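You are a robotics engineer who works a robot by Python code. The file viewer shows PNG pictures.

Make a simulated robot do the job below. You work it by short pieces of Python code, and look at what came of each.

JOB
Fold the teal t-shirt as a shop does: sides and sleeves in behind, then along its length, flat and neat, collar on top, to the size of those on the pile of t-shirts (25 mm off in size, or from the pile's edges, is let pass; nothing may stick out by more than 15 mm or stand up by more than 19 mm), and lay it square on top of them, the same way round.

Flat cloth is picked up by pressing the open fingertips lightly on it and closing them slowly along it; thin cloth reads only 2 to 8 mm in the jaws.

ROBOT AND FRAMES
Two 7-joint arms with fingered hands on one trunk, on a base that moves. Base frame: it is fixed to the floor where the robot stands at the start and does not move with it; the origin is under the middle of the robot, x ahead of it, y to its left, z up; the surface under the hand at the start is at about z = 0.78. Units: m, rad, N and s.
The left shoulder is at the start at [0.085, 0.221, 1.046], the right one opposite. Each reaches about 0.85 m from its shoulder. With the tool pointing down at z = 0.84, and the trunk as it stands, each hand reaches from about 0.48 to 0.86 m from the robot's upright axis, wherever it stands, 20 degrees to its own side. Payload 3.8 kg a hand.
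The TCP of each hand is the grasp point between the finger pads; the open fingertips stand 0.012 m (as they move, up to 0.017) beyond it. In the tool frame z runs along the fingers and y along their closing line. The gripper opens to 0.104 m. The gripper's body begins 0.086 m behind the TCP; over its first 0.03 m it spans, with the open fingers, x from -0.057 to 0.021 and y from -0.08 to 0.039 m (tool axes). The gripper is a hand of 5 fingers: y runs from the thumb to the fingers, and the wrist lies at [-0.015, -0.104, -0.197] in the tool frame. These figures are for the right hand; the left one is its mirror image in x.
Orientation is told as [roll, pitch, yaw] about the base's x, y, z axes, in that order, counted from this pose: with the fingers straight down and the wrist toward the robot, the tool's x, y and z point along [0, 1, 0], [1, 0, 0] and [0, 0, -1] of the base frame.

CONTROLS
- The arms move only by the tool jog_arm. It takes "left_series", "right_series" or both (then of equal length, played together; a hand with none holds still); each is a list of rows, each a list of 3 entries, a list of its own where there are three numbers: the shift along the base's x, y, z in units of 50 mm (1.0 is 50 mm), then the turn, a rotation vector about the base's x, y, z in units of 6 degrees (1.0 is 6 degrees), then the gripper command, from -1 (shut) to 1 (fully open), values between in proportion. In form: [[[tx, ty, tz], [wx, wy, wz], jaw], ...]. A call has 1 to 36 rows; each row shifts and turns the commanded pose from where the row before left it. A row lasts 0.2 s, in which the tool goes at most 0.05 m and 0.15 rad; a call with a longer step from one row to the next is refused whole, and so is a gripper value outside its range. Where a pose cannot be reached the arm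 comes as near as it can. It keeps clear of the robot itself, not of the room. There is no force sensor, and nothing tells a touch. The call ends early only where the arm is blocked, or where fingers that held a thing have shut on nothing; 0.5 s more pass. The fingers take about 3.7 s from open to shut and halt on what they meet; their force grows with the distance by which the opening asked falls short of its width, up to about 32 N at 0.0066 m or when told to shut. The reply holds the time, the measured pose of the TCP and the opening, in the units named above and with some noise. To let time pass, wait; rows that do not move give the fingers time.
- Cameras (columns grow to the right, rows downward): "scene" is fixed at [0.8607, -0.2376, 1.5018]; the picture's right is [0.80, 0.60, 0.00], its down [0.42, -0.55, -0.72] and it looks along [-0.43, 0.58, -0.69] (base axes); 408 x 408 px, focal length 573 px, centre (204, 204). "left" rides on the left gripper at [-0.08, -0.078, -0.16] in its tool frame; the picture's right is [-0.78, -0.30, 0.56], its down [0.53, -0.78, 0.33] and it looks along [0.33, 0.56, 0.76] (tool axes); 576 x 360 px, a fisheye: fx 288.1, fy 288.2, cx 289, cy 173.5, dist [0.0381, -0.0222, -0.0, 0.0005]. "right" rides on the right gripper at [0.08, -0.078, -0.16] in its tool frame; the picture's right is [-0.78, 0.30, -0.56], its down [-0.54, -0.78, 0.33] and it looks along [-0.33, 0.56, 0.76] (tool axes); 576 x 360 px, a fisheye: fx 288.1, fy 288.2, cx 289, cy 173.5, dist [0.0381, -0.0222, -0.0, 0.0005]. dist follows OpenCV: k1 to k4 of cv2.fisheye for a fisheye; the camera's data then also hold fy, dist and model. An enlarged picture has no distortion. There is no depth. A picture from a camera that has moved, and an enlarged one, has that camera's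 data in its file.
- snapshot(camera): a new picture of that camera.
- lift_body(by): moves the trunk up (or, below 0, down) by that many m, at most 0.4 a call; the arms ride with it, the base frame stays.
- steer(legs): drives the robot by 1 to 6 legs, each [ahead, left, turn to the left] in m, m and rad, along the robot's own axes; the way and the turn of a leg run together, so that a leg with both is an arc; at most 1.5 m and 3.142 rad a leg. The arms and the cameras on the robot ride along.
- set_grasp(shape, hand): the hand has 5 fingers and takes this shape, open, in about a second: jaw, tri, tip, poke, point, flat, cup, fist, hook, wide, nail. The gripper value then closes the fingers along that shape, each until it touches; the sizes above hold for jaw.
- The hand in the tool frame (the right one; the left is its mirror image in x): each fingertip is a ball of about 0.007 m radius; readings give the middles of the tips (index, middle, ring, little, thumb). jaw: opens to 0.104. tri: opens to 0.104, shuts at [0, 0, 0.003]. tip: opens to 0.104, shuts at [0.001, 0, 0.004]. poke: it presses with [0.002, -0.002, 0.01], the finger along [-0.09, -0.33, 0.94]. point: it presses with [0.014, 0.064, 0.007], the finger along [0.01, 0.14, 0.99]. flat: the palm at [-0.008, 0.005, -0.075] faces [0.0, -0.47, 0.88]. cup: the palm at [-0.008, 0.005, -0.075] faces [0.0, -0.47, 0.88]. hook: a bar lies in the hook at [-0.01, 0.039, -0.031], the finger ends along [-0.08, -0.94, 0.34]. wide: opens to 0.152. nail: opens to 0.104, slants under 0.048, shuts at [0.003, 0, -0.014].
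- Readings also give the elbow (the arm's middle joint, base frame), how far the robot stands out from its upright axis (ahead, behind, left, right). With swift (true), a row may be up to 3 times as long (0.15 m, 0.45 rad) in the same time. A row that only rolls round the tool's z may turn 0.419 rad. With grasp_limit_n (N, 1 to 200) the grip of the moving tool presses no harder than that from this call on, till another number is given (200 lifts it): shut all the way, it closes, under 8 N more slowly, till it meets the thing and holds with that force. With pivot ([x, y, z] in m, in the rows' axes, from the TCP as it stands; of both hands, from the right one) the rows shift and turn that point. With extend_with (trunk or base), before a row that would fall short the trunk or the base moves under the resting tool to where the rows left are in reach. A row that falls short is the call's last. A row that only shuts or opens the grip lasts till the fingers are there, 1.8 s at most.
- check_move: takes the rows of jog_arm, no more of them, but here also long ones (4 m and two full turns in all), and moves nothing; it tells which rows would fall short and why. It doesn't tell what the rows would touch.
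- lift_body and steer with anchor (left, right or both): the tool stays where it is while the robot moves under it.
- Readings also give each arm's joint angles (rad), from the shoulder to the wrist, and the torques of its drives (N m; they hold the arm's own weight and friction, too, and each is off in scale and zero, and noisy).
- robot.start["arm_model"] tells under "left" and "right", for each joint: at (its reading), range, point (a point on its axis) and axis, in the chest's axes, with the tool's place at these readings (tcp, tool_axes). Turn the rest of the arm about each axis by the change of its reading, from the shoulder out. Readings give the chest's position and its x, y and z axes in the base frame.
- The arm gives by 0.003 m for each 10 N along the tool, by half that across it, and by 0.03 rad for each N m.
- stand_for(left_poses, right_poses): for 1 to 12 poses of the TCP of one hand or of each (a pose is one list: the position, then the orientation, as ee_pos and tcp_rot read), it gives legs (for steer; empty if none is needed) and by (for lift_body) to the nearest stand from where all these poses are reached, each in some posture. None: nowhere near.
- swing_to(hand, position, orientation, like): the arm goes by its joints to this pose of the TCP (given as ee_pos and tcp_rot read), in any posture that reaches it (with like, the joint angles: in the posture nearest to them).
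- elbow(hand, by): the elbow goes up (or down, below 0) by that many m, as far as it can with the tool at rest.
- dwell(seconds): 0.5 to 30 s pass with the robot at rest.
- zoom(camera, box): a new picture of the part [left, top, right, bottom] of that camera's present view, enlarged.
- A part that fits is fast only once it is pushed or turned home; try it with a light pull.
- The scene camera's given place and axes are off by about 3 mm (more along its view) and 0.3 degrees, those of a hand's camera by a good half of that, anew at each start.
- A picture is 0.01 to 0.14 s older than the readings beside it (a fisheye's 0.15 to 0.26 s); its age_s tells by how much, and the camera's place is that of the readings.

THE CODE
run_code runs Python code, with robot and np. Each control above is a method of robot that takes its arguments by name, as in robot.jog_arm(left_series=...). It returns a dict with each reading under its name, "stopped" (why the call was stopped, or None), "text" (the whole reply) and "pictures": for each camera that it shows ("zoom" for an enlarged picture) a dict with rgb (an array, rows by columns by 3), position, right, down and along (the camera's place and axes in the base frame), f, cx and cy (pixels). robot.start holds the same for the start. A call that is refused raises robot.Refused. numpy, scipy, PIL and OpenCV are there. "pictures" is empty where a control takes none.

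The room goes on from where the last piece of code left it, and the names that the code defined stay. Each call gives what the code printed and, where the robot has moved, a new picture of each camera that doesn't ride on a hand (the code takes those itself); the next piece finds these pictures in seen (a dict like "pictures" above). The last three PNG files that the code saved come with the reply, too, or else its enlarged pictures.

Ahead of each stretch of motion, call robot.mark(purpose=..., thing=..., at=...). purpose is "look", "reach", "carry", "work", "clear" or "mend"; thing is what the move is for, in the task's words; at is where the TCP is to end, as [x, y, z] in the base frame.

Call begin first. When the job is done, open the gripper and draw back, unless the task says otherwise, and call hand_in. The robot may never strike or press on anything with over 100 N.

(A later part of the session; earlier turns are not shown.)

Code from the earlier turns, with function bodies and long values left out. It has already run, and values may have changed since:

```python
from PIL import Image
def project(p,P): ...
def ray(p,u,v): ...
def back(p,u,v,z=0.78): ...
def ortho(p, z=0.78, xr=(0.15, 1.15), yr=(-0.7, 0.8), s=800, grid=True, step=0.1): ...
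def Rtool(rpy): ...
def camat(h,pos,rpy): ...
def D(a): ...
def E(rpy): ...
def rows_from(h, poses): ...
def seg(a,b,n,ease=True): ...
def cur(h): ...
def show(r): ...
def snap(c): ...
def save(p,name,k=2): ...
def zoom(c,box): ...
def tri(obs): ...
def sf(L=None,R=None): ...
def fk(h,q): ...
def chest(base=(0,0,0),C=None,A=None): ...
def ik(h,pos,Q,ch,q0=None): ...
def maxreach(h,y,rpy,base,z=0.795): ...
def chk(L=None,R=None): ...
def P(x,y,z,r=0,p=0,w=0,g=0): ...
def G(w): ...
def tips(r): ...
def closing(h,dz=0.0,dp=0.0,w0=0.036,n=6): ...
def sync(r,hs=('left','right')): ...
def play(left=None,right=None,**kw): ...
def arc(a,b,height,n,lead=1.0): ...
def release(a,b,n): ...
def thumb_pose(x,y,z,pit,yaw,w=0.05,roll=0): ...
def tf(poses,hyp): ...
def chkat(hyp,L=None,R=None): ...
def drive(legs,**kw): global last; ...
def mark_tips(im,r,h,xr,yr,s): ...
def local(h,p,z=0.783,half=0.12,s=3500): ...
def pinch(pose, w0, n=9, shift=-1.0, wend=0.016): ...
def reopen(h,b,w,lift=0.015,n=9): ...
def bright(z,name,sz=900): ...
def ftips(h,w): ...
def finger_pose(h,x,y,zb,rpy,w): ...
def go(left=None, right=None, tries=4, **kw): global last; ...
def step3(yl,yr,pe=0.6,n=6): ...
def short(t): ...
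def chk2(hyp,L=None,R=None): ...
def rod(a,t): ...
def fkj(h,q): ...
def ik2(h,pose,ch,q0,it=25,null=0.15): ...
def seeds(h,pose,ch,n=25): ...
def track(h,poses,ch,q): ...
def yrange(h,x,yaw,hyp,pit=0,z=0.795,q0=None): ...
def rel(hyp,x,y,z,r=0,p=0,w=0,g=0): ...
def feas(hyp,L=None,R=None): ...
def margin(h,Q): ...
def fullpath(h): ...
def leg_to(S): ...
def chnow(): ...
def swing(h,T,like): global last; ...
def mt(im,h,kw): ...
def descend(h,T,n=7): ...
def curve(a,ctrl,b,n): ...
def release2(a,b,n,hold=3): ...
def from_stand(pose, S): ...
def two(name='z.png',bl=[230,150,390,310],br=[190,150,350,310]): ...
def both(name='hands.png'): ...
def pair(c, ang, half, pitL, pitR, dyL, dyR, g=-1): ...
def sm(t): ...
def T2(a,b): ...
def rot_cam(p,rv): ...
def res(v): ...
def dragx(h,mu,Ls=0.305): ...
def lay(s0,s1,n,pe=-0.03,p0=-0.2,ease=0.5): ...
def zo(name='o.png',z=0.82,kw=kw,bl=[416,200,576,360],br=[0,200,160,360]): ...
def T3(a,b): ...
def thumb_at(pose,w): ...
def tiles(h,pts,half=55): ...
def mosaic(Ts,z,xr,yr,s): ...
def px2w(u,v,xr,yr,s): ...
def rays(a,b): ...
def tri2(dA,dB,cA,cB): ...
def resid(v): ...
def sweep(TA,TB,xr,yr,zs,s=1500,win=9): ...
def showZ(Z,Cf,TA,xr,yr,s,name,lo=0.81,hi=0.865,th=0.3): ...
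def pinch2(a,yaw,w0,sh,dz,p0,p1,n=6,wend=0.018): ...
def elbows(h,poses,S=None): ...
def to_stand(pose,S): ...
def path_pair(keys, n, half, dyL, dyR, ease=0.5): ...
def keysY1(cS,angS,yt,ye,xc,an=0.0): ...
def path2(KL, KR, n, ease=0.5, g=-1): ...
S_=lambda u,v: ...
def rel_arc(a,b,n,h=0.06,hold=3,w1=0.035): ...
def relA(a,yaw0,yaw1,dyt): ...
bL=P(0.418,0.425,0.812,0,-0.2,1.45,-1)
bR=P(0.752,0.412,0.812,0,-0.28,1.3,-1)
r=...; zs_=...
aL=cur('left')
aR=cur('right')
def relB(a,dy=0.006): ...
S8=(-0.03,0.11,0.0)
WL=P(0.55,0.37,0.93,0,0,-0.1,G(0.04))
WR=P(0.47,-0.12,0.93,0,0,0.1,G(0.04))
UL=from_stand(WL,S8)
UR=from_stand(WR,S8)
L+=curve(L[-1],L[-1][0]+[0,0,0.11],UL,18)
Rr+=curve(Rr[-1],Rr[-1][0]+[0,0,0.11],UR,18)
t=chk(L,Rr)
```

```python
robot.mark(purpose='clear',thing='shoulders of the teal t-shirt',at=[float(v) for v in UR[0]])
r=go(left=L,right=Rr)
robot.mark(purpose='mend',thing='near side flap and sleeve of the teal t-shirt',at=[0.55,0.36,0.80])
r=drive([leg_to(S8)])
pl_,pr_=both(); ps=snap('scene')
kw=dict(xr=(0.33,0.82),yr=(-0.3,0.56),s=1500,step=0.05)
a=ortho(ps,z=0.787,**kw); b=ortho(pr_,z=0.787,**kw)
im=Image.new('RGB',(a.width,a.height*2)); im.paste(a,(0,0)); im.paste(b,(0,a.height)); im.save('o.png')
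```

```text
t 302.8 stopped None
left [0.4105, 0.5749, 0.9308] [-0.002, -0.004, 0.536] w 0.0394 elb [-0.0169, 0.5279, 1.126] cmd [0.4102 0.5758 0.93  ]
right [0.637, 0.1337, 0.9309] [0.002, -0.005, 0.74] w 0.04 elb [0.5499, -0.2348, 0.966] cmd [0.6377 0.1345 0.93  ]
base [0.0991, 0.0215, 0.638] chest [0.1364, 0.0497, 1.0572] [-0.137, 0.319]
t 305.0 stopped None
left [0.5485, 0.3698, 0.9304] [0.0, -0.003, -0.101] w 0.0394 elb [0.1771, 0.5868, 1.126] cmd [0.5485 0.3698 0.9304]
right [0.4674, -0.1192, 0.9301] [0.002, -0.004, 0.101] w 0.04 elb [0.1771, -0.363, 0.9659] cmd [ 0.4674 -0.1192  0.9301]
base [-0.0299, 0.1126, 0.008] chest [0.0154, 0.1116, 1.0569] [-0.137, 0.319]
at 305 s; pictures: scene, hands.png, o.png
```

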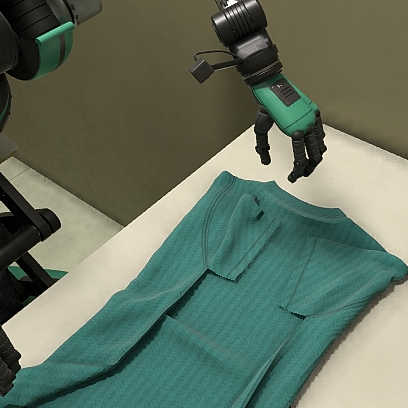

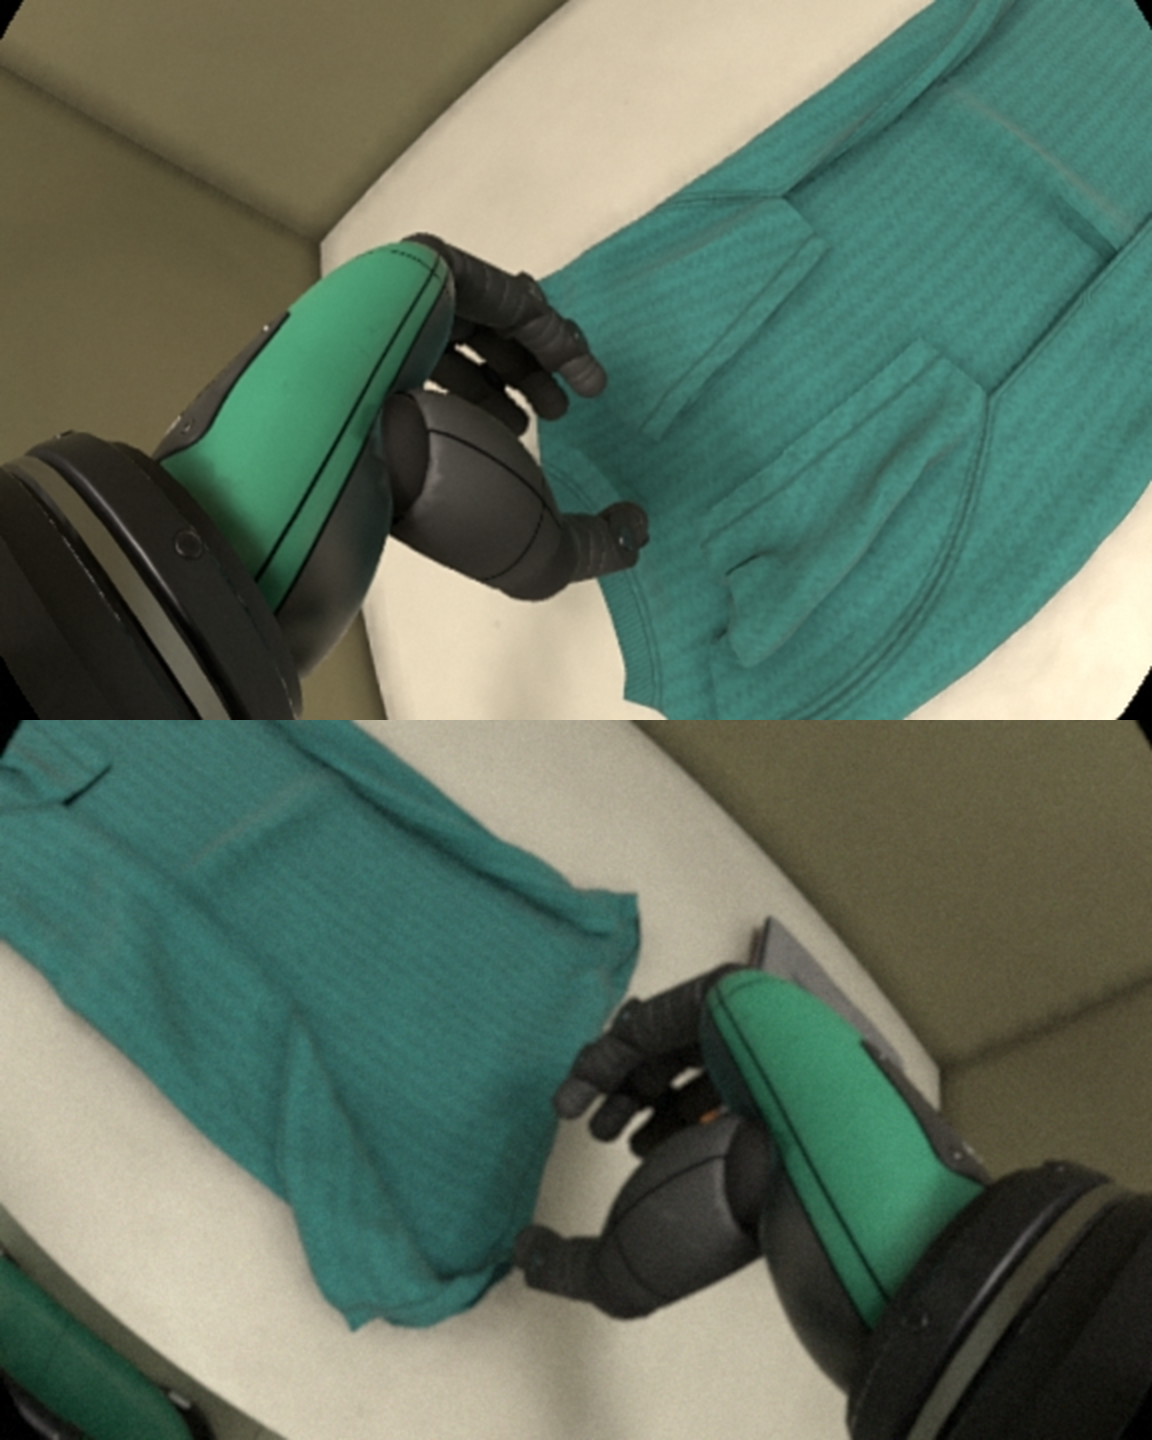

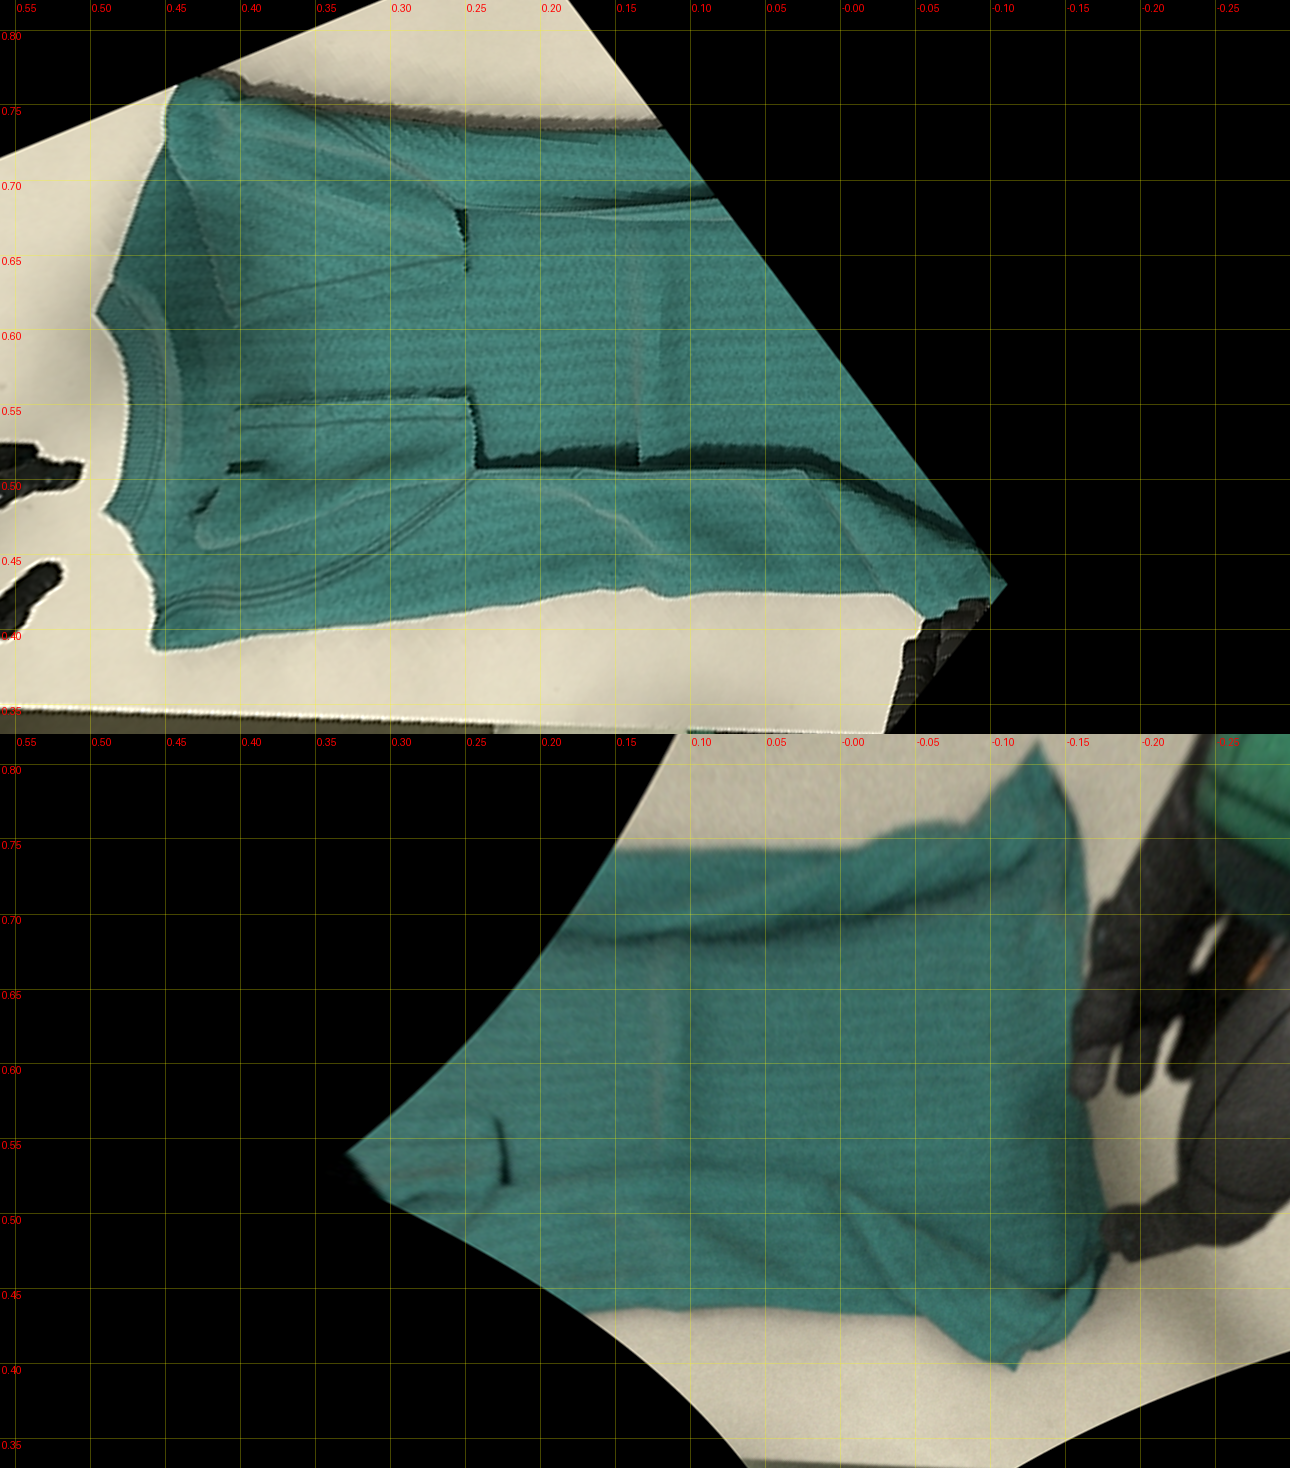

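```python
zR=zoom('right',[125,190,275,340]); zL=zoom('left',[330,170,500,340])
kwL=dict(xr=(0.44,0.68),yr=(0.23,0.47),s=3300,step=0.02); kwR=dict(xr=(0.35,0.59),yr=(-0.21,0.03),s=3300,step=0.02)
def gam(im): return Image.fromarray(np.clip((np.asarray(im)/255.)**0.65*255,0,255).astype(np.uint8))
def side(*ims):
    o=Image.new('RGB',(sum(i.width for i in ims),max(i.height for i in ims))); x=0
    for i in ims: o.paste(i,(x,0)); x+=i.width
    return o
side(gam(ortho(zL,z=0.79,**kwL)),gam(ortho(zR,z=0.79,**kwR))).save('o.png')
zs_=zoom('scene',[0,308,100,408]); bright(zs_,'s.png',800)
zF=zoom('right',[250,60,350,160]); bright(zF,'zf.png',800)
```

```text
at 305 s; pictures: o.png, s.png, zf.png
```

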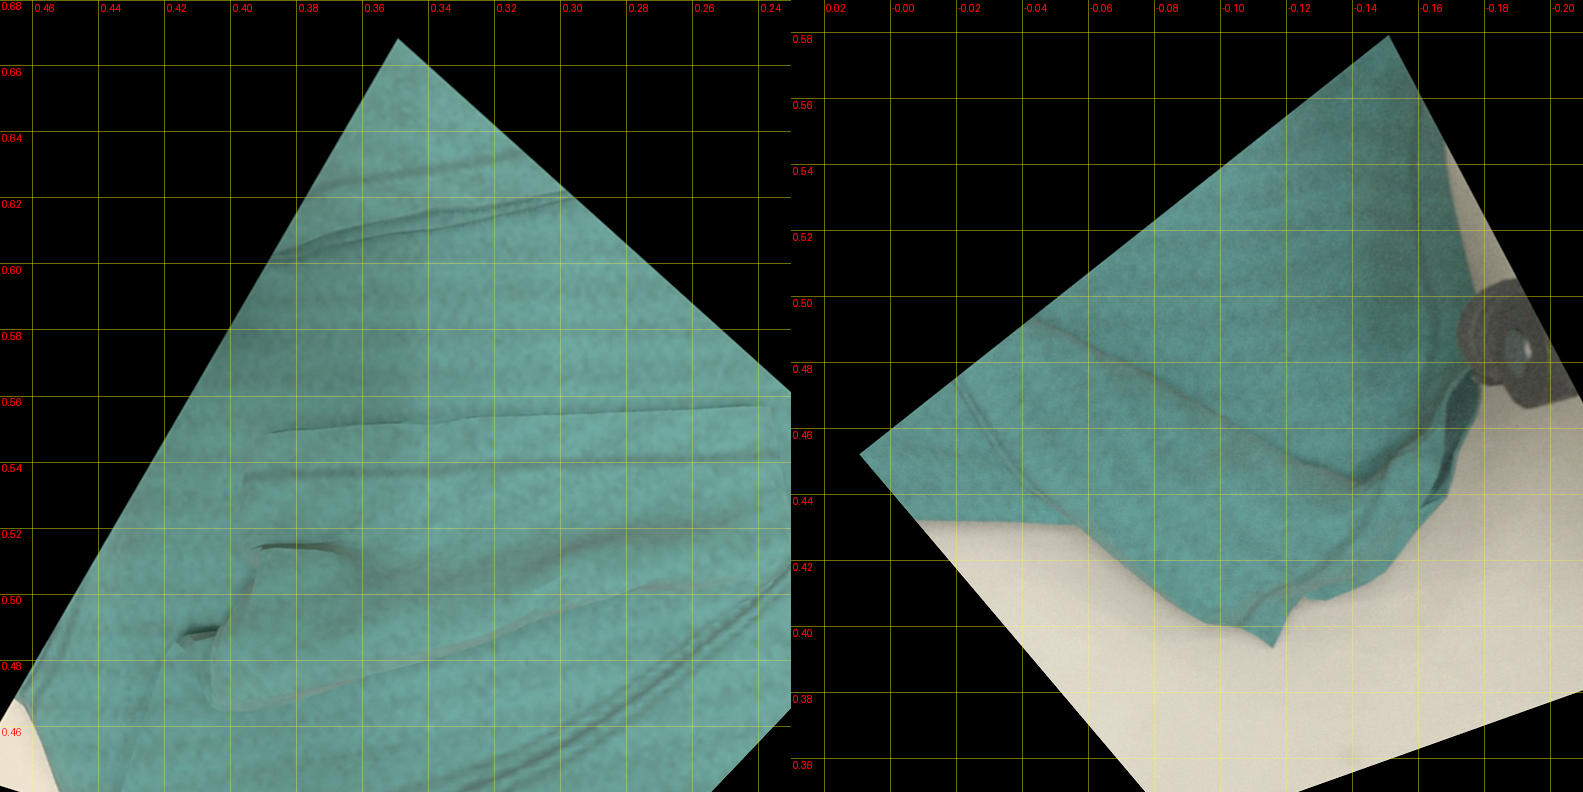

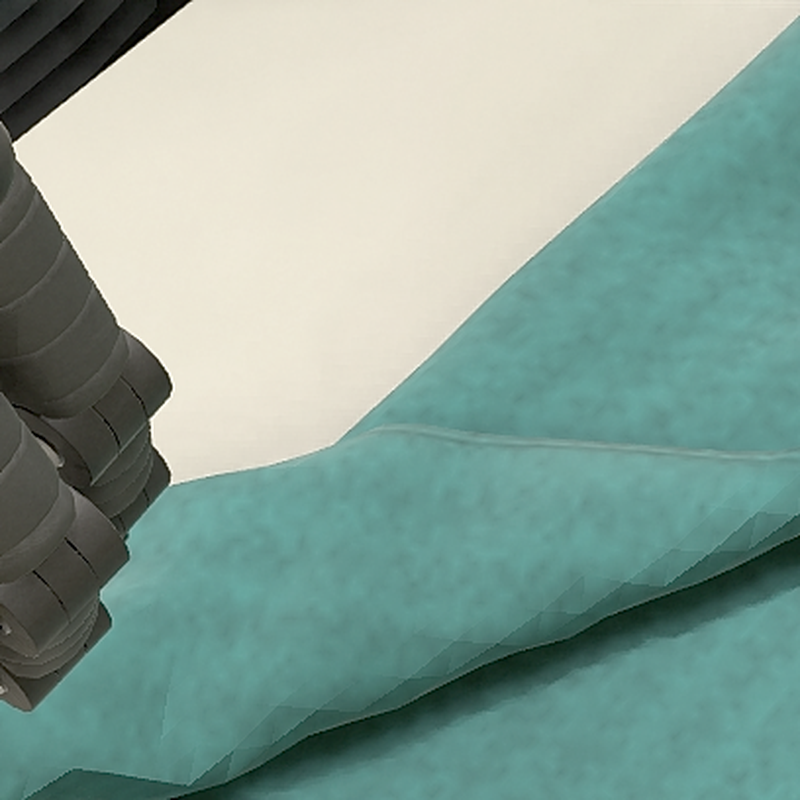

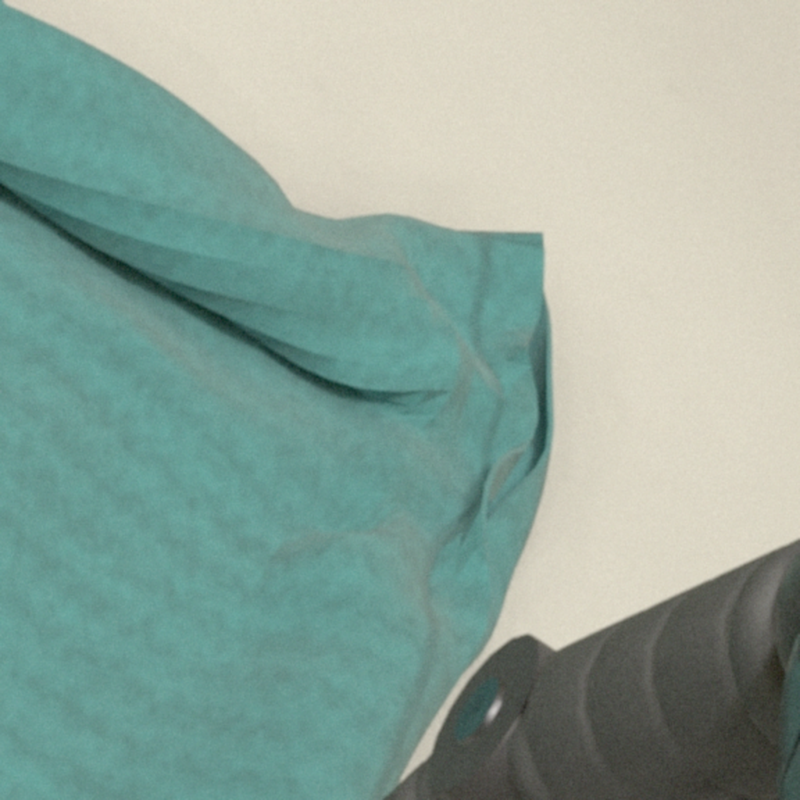

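```python
w0=0.04
TL=P(0.549,0.347,0.794,0,-0.03,0.05,G(w0)); TR=P(0.412,-0.087,0.7955,0,-0.1,-0.55,G(w0))
L=descend('left',TL,10); Rr=descend('right',TR,10)
t=chk(L,Rr); print(t)
if 'every row' in t:
    r=go(left=L,right=Rr); tips(r); two('z0.png'); pl_,pr_=both()
```

```text
every row is in reach
t 307.4 stopped None
left [0.5483, 0.3471, 0.7947] [-0.007, -0.03, 0.051] w 0.0396 elb [0.2121, 0.5751, 1.0909] cmd [0.549 0.347 0.794]
right [0.4118, -0.0869, 0.7966] [0.0, -0.101, -0.552] w 0.04 elb [0.1779, -0.3291, 0.8971] cmd [ 0.412  -0.087   0.7955]
base [-0.0299, 0.1125, 0.008] chest [0.0146, 0.1118, 1.0571] [-0.137, 0.319]
left tips [[-0.0059, 0.0277, 0.004], [0.0111, 0.0266, 0.0034], [0.0277, 0.0263, -0.0007], [0.0434, 0.0288, -0.012], [0.0005, -0.0273, 0.0021]] tq [11.0, -2.36, 6.65, -0.14, -0.45, 0.25, -0.06]
right tips [[0.0061, 0.0276, 0.0036], [-0.011, 0.0273, 0.0043], [-0.0279, 0.0275, 0.0005], [-0.0419, 0.0293, -0.0119], [-0.0003, -0.0285, 0.0032]] tq [9.8, 2.42, 5.94, 3.54, -0.83, -0.01, -0.05]
at 307 s; pictures: scene, z0.png, hands.png
```

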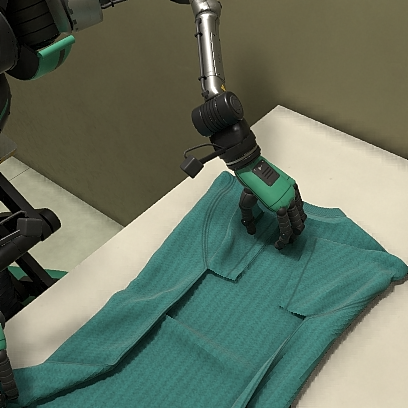

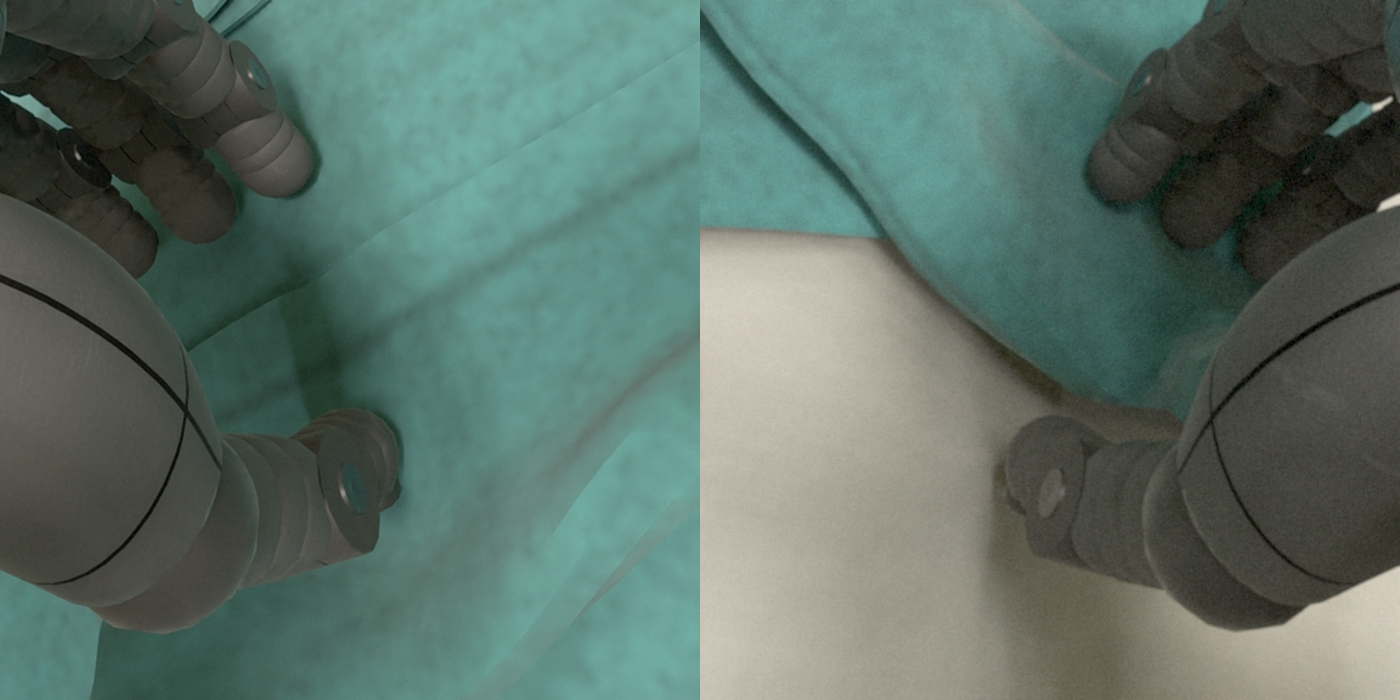

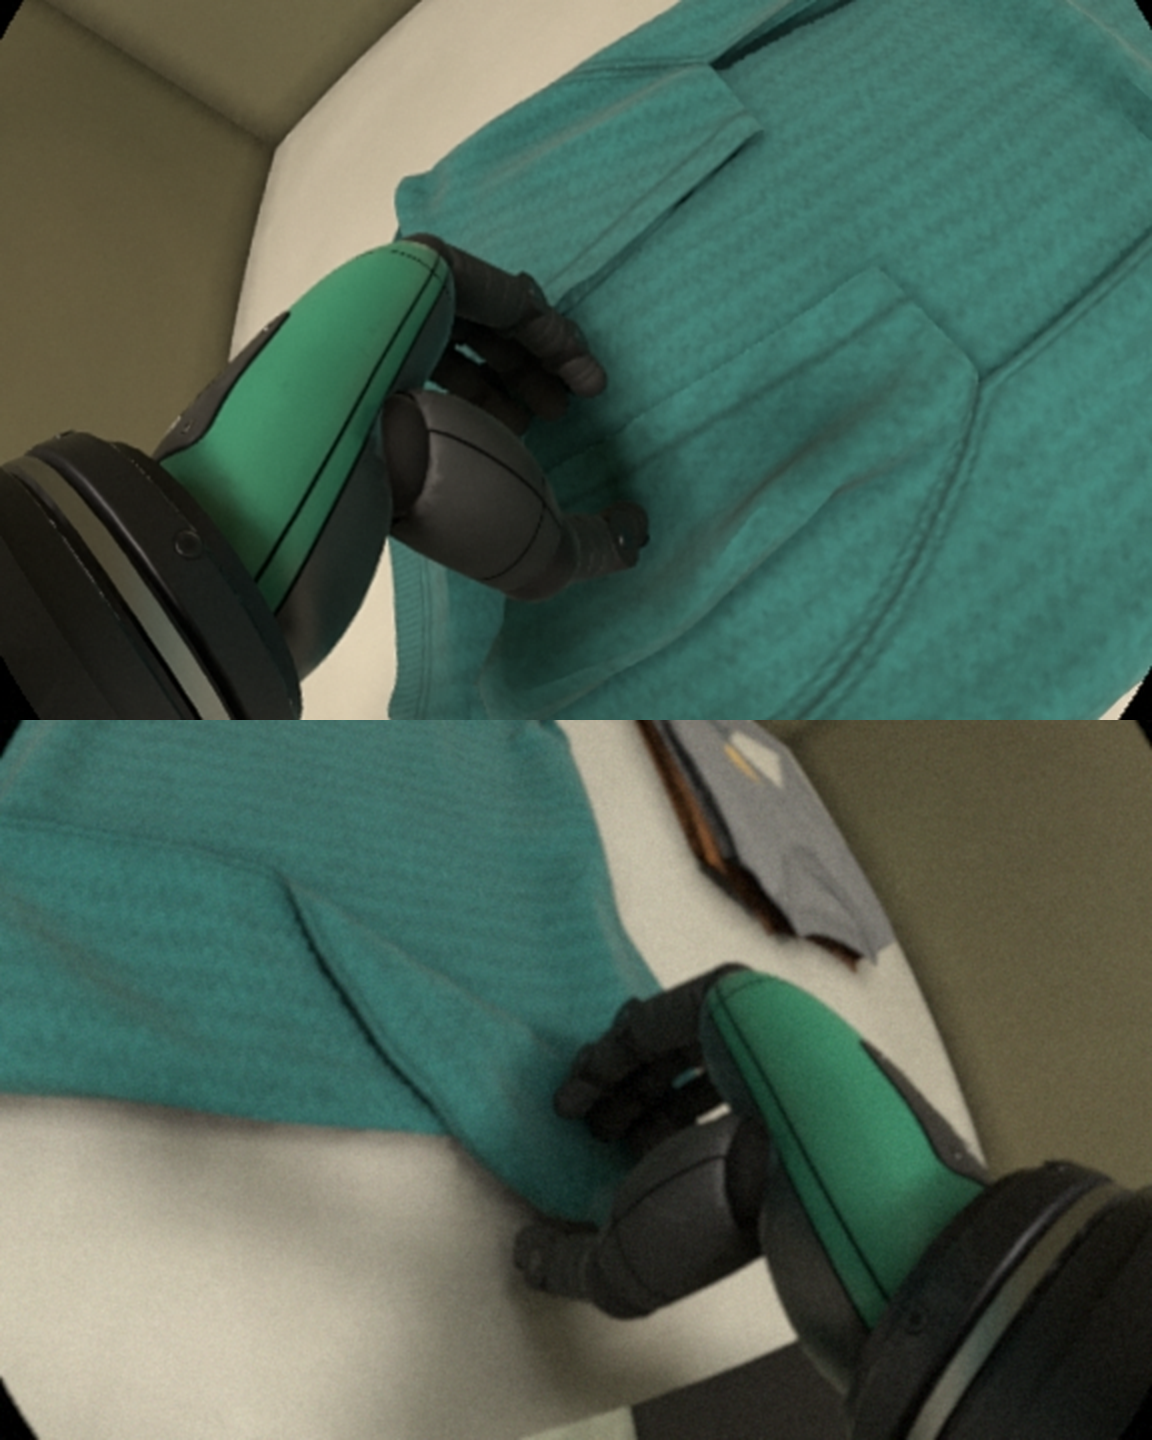

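```python
aL=cur('left'); aR=cur('right')
L=pinch2(aL,0.05,0.04,-0.018,-0.0012,-0.03,-0.08,n=7); L.append((L[-1][0]+[0,0,-0.0005],L[-1][1],-1))
Rr=pinch2(aR,-0.55,0.04,0.003,-0.002,-0.1,-0.12,n=7); Rr.append((Rr[-1][0],Rr[-1][1],-1))
r=go(left=L,right=Rr,grasp_limit_n=14); tips(r); two('z0.png')
aL=cur('left'); aR=cur('right')
bL=P(aL[0][0]+0.008,aL[0][1],0.825,0,-0.1,0.0,-1); bR=P(aR[0][0]+0.012,aR[0][1]-0.012,0.835,0,-0.15,-0.45,-1)
robot.mark(purpose='mend',thing='near side flap and sleeve of the teal t-shirt, pulled in again',at=[0.623,0.332,0.805])
r=go(left=seg(aL,bL,4),right=seg(aR,bR,4)); tips(r); two(); pl_,pr_=both()
```

```text
t 309.9 stopped None
left [0.531, 0.3467, 0.7926] [-0.002, -0.082, 0.051] w 0.0144 elb [0.197, 0.586, 1.0842] cmd [0.531  0.3461 0.7923]
right [0.4146, -0.0881, 0.7946] [0.002, -0.122, -0.55] w 0.0098 elb [0.177, -0.33, 0.8969] cmd [ 0.4146 -0.0886  0.7935]
base [-0.0298, 0.1125, 0.008] chest [0.0149, 0.1118, 1.057] [-0.137, 0.319]
left tips [[-0.0058, 0.0117, 0.0031], [0.0106, 0.0124, 0.0017], [0.0279, 0.0116, 0.0008], [0.043, 0.0116, -0.0121], [-0.0012, -0.0031, -0.0008]] tq [10.66, -2.89, 6.88, 0.25, -0.58, 0.28, 0.02]
right tips [[0.006, 0.0115, 0.0027], [-0.011, 0.0111, 0.0031], [-0.028, 0.0087, -0.0004], [-0.0435, 0.0102, -0.0122], [0.0026, -0.0033, 0.0001]] tq [9.55, 2.95, 6.02, 3.8, -0.72, -0.09, -0.02]
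t 311.3 stopped None
left [0.5382, 0.3471, 0.8252] [0.002, -0.099, 0.002] w 0.006 elb [0.19, 0.5889, 1.0899] cmd [0.539  0.3461 0.825 ]
right [0.4267, -0.1, 0.8359] [-0.003, -0.15, -0.446] w 0.0064 elb [0.1761, -0.3459, 0.9229] cmd [ 0.4266 -0.1006  0.835 ]
base [-0.0299, 0.1125, 0.008] chest [0.0152, 0.1119, 1.0563] [-0.137, 0.319]
left tips [[-0.0063, 0.0097, 0.0037], [0.0105, 0.0084, 0.0031], [0.0281, 0.0058, 0.0013], [0.0432, 0.0074, -0.0127], [-0.0007, -0.003, 0.0001]] tq [10.86, -2.62, 7.09, 0.24, -0.65, 0.29, 0.04]
right tips [[0.0057, 0.0107, 0.004], [-0.0115, 0.0101, 0.0034], [-0.0273, 0.006, -0.0002], [-0.043, 0.008, -0.0118], [0.0024, -0.0034, 0.0006]] tq [9.47, 3.56, 6.44, 3.12, -0.91, 0.04, 0.05]
at 311 s; pictures: scene, z0.png, z.png, hands.png
```

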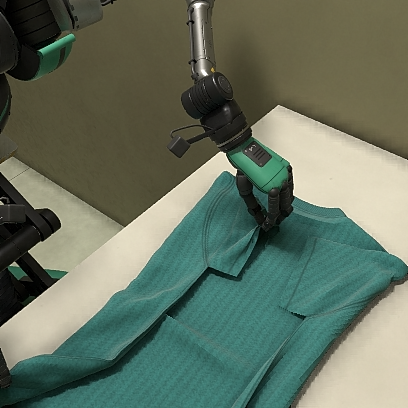

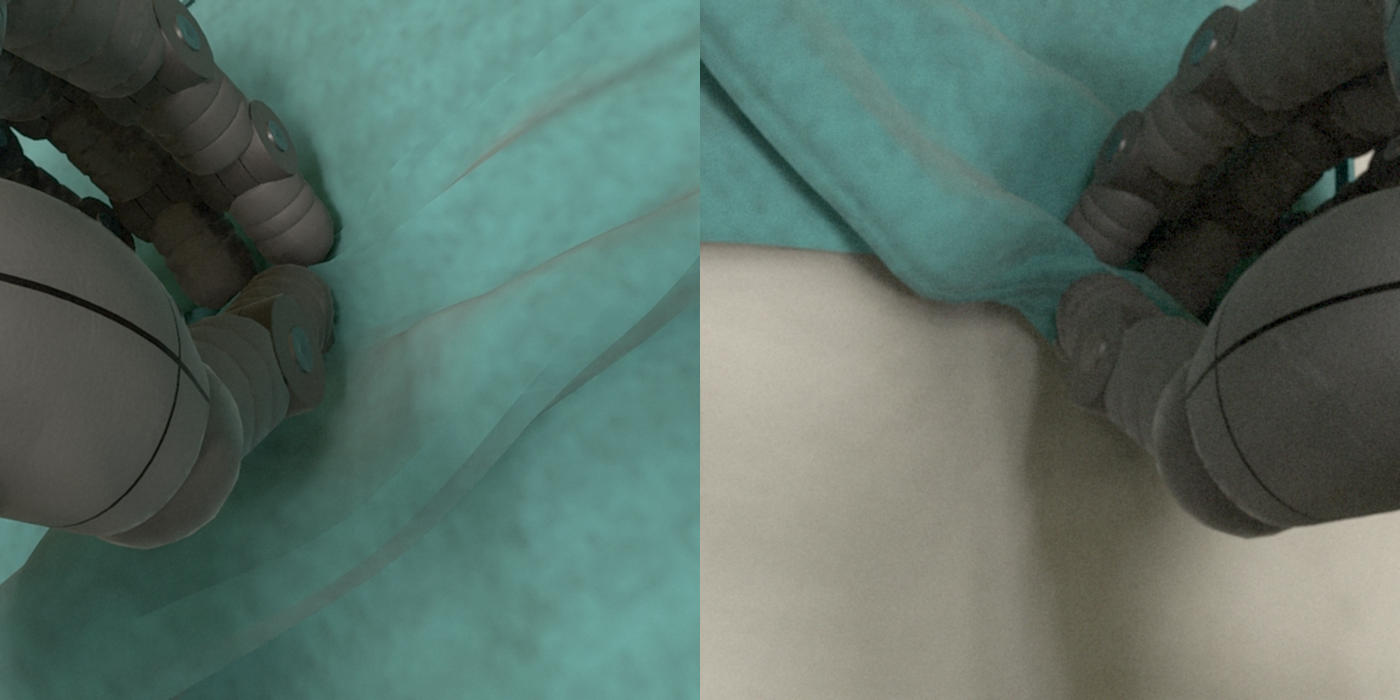

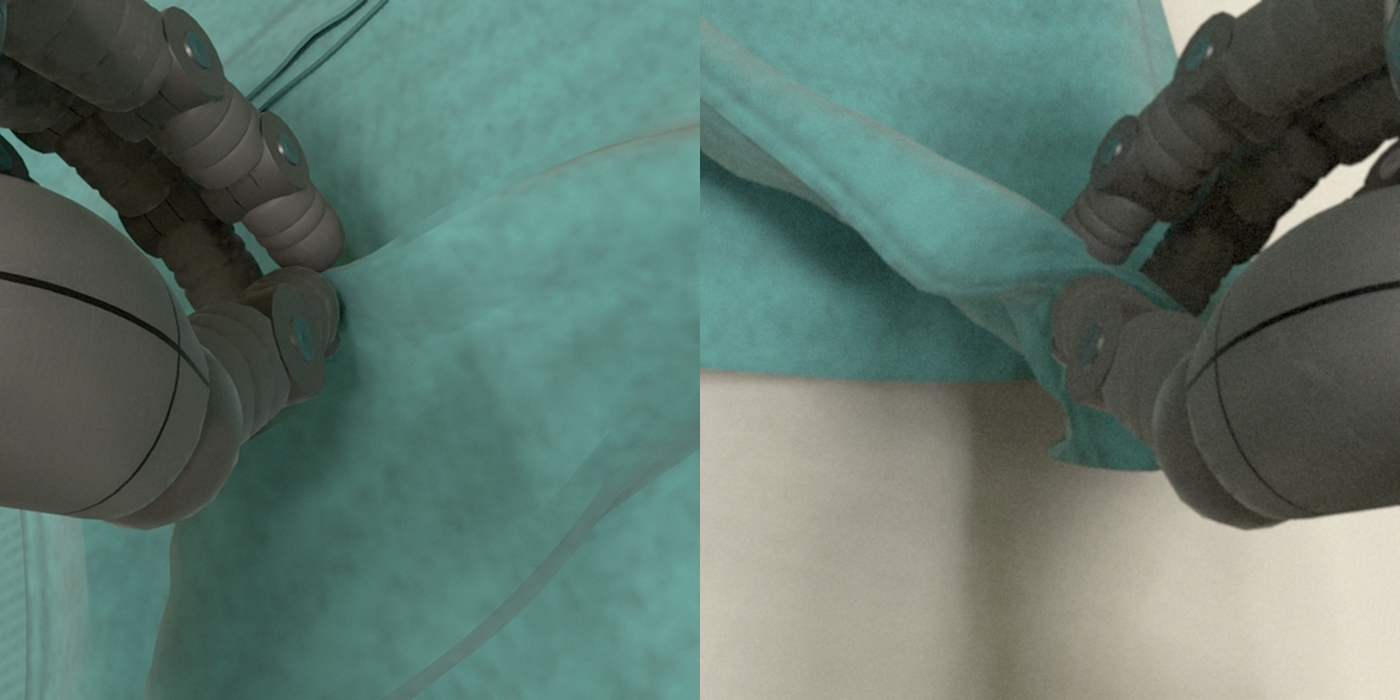

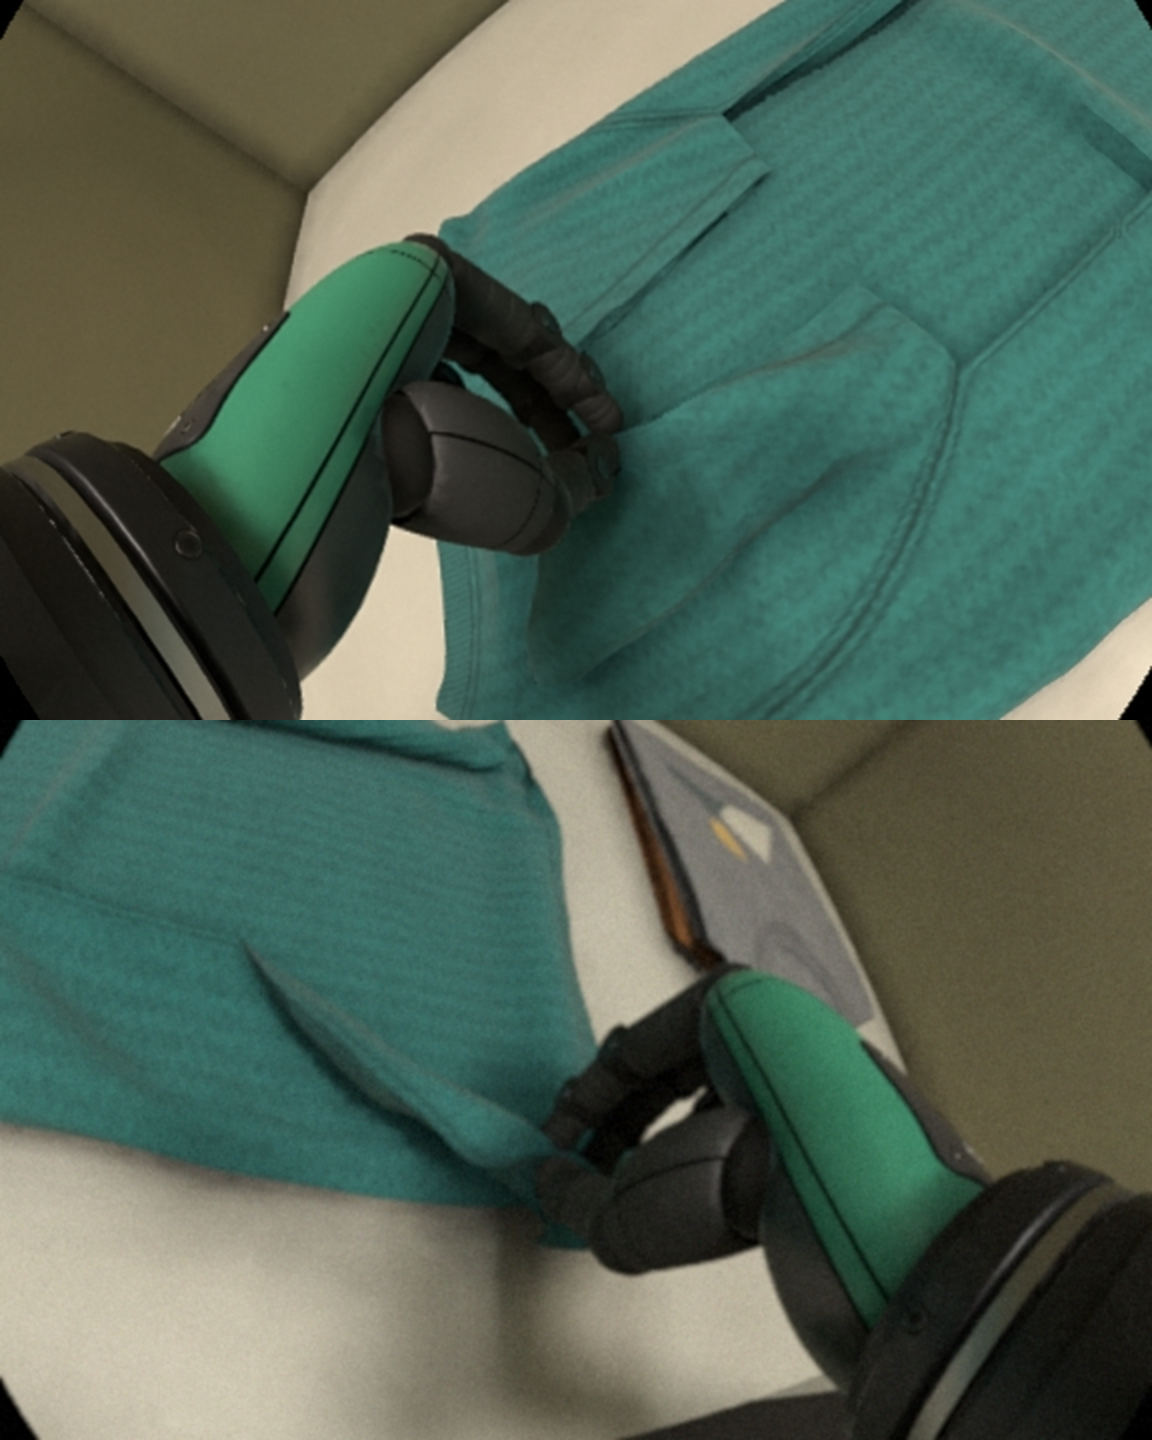

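```python
ps=snap('scene'); save(ps,'s.png',3)
gam(ortho(ps,z=0.785,xr=(0.3,0.95),yr=(-0.25,0.6),s=1400,step=0.05)).save('o.png')
pl_,pr_=both('hands.png')
```

```text
at 311 s; pictures: s.png, o.png, hands.png
```

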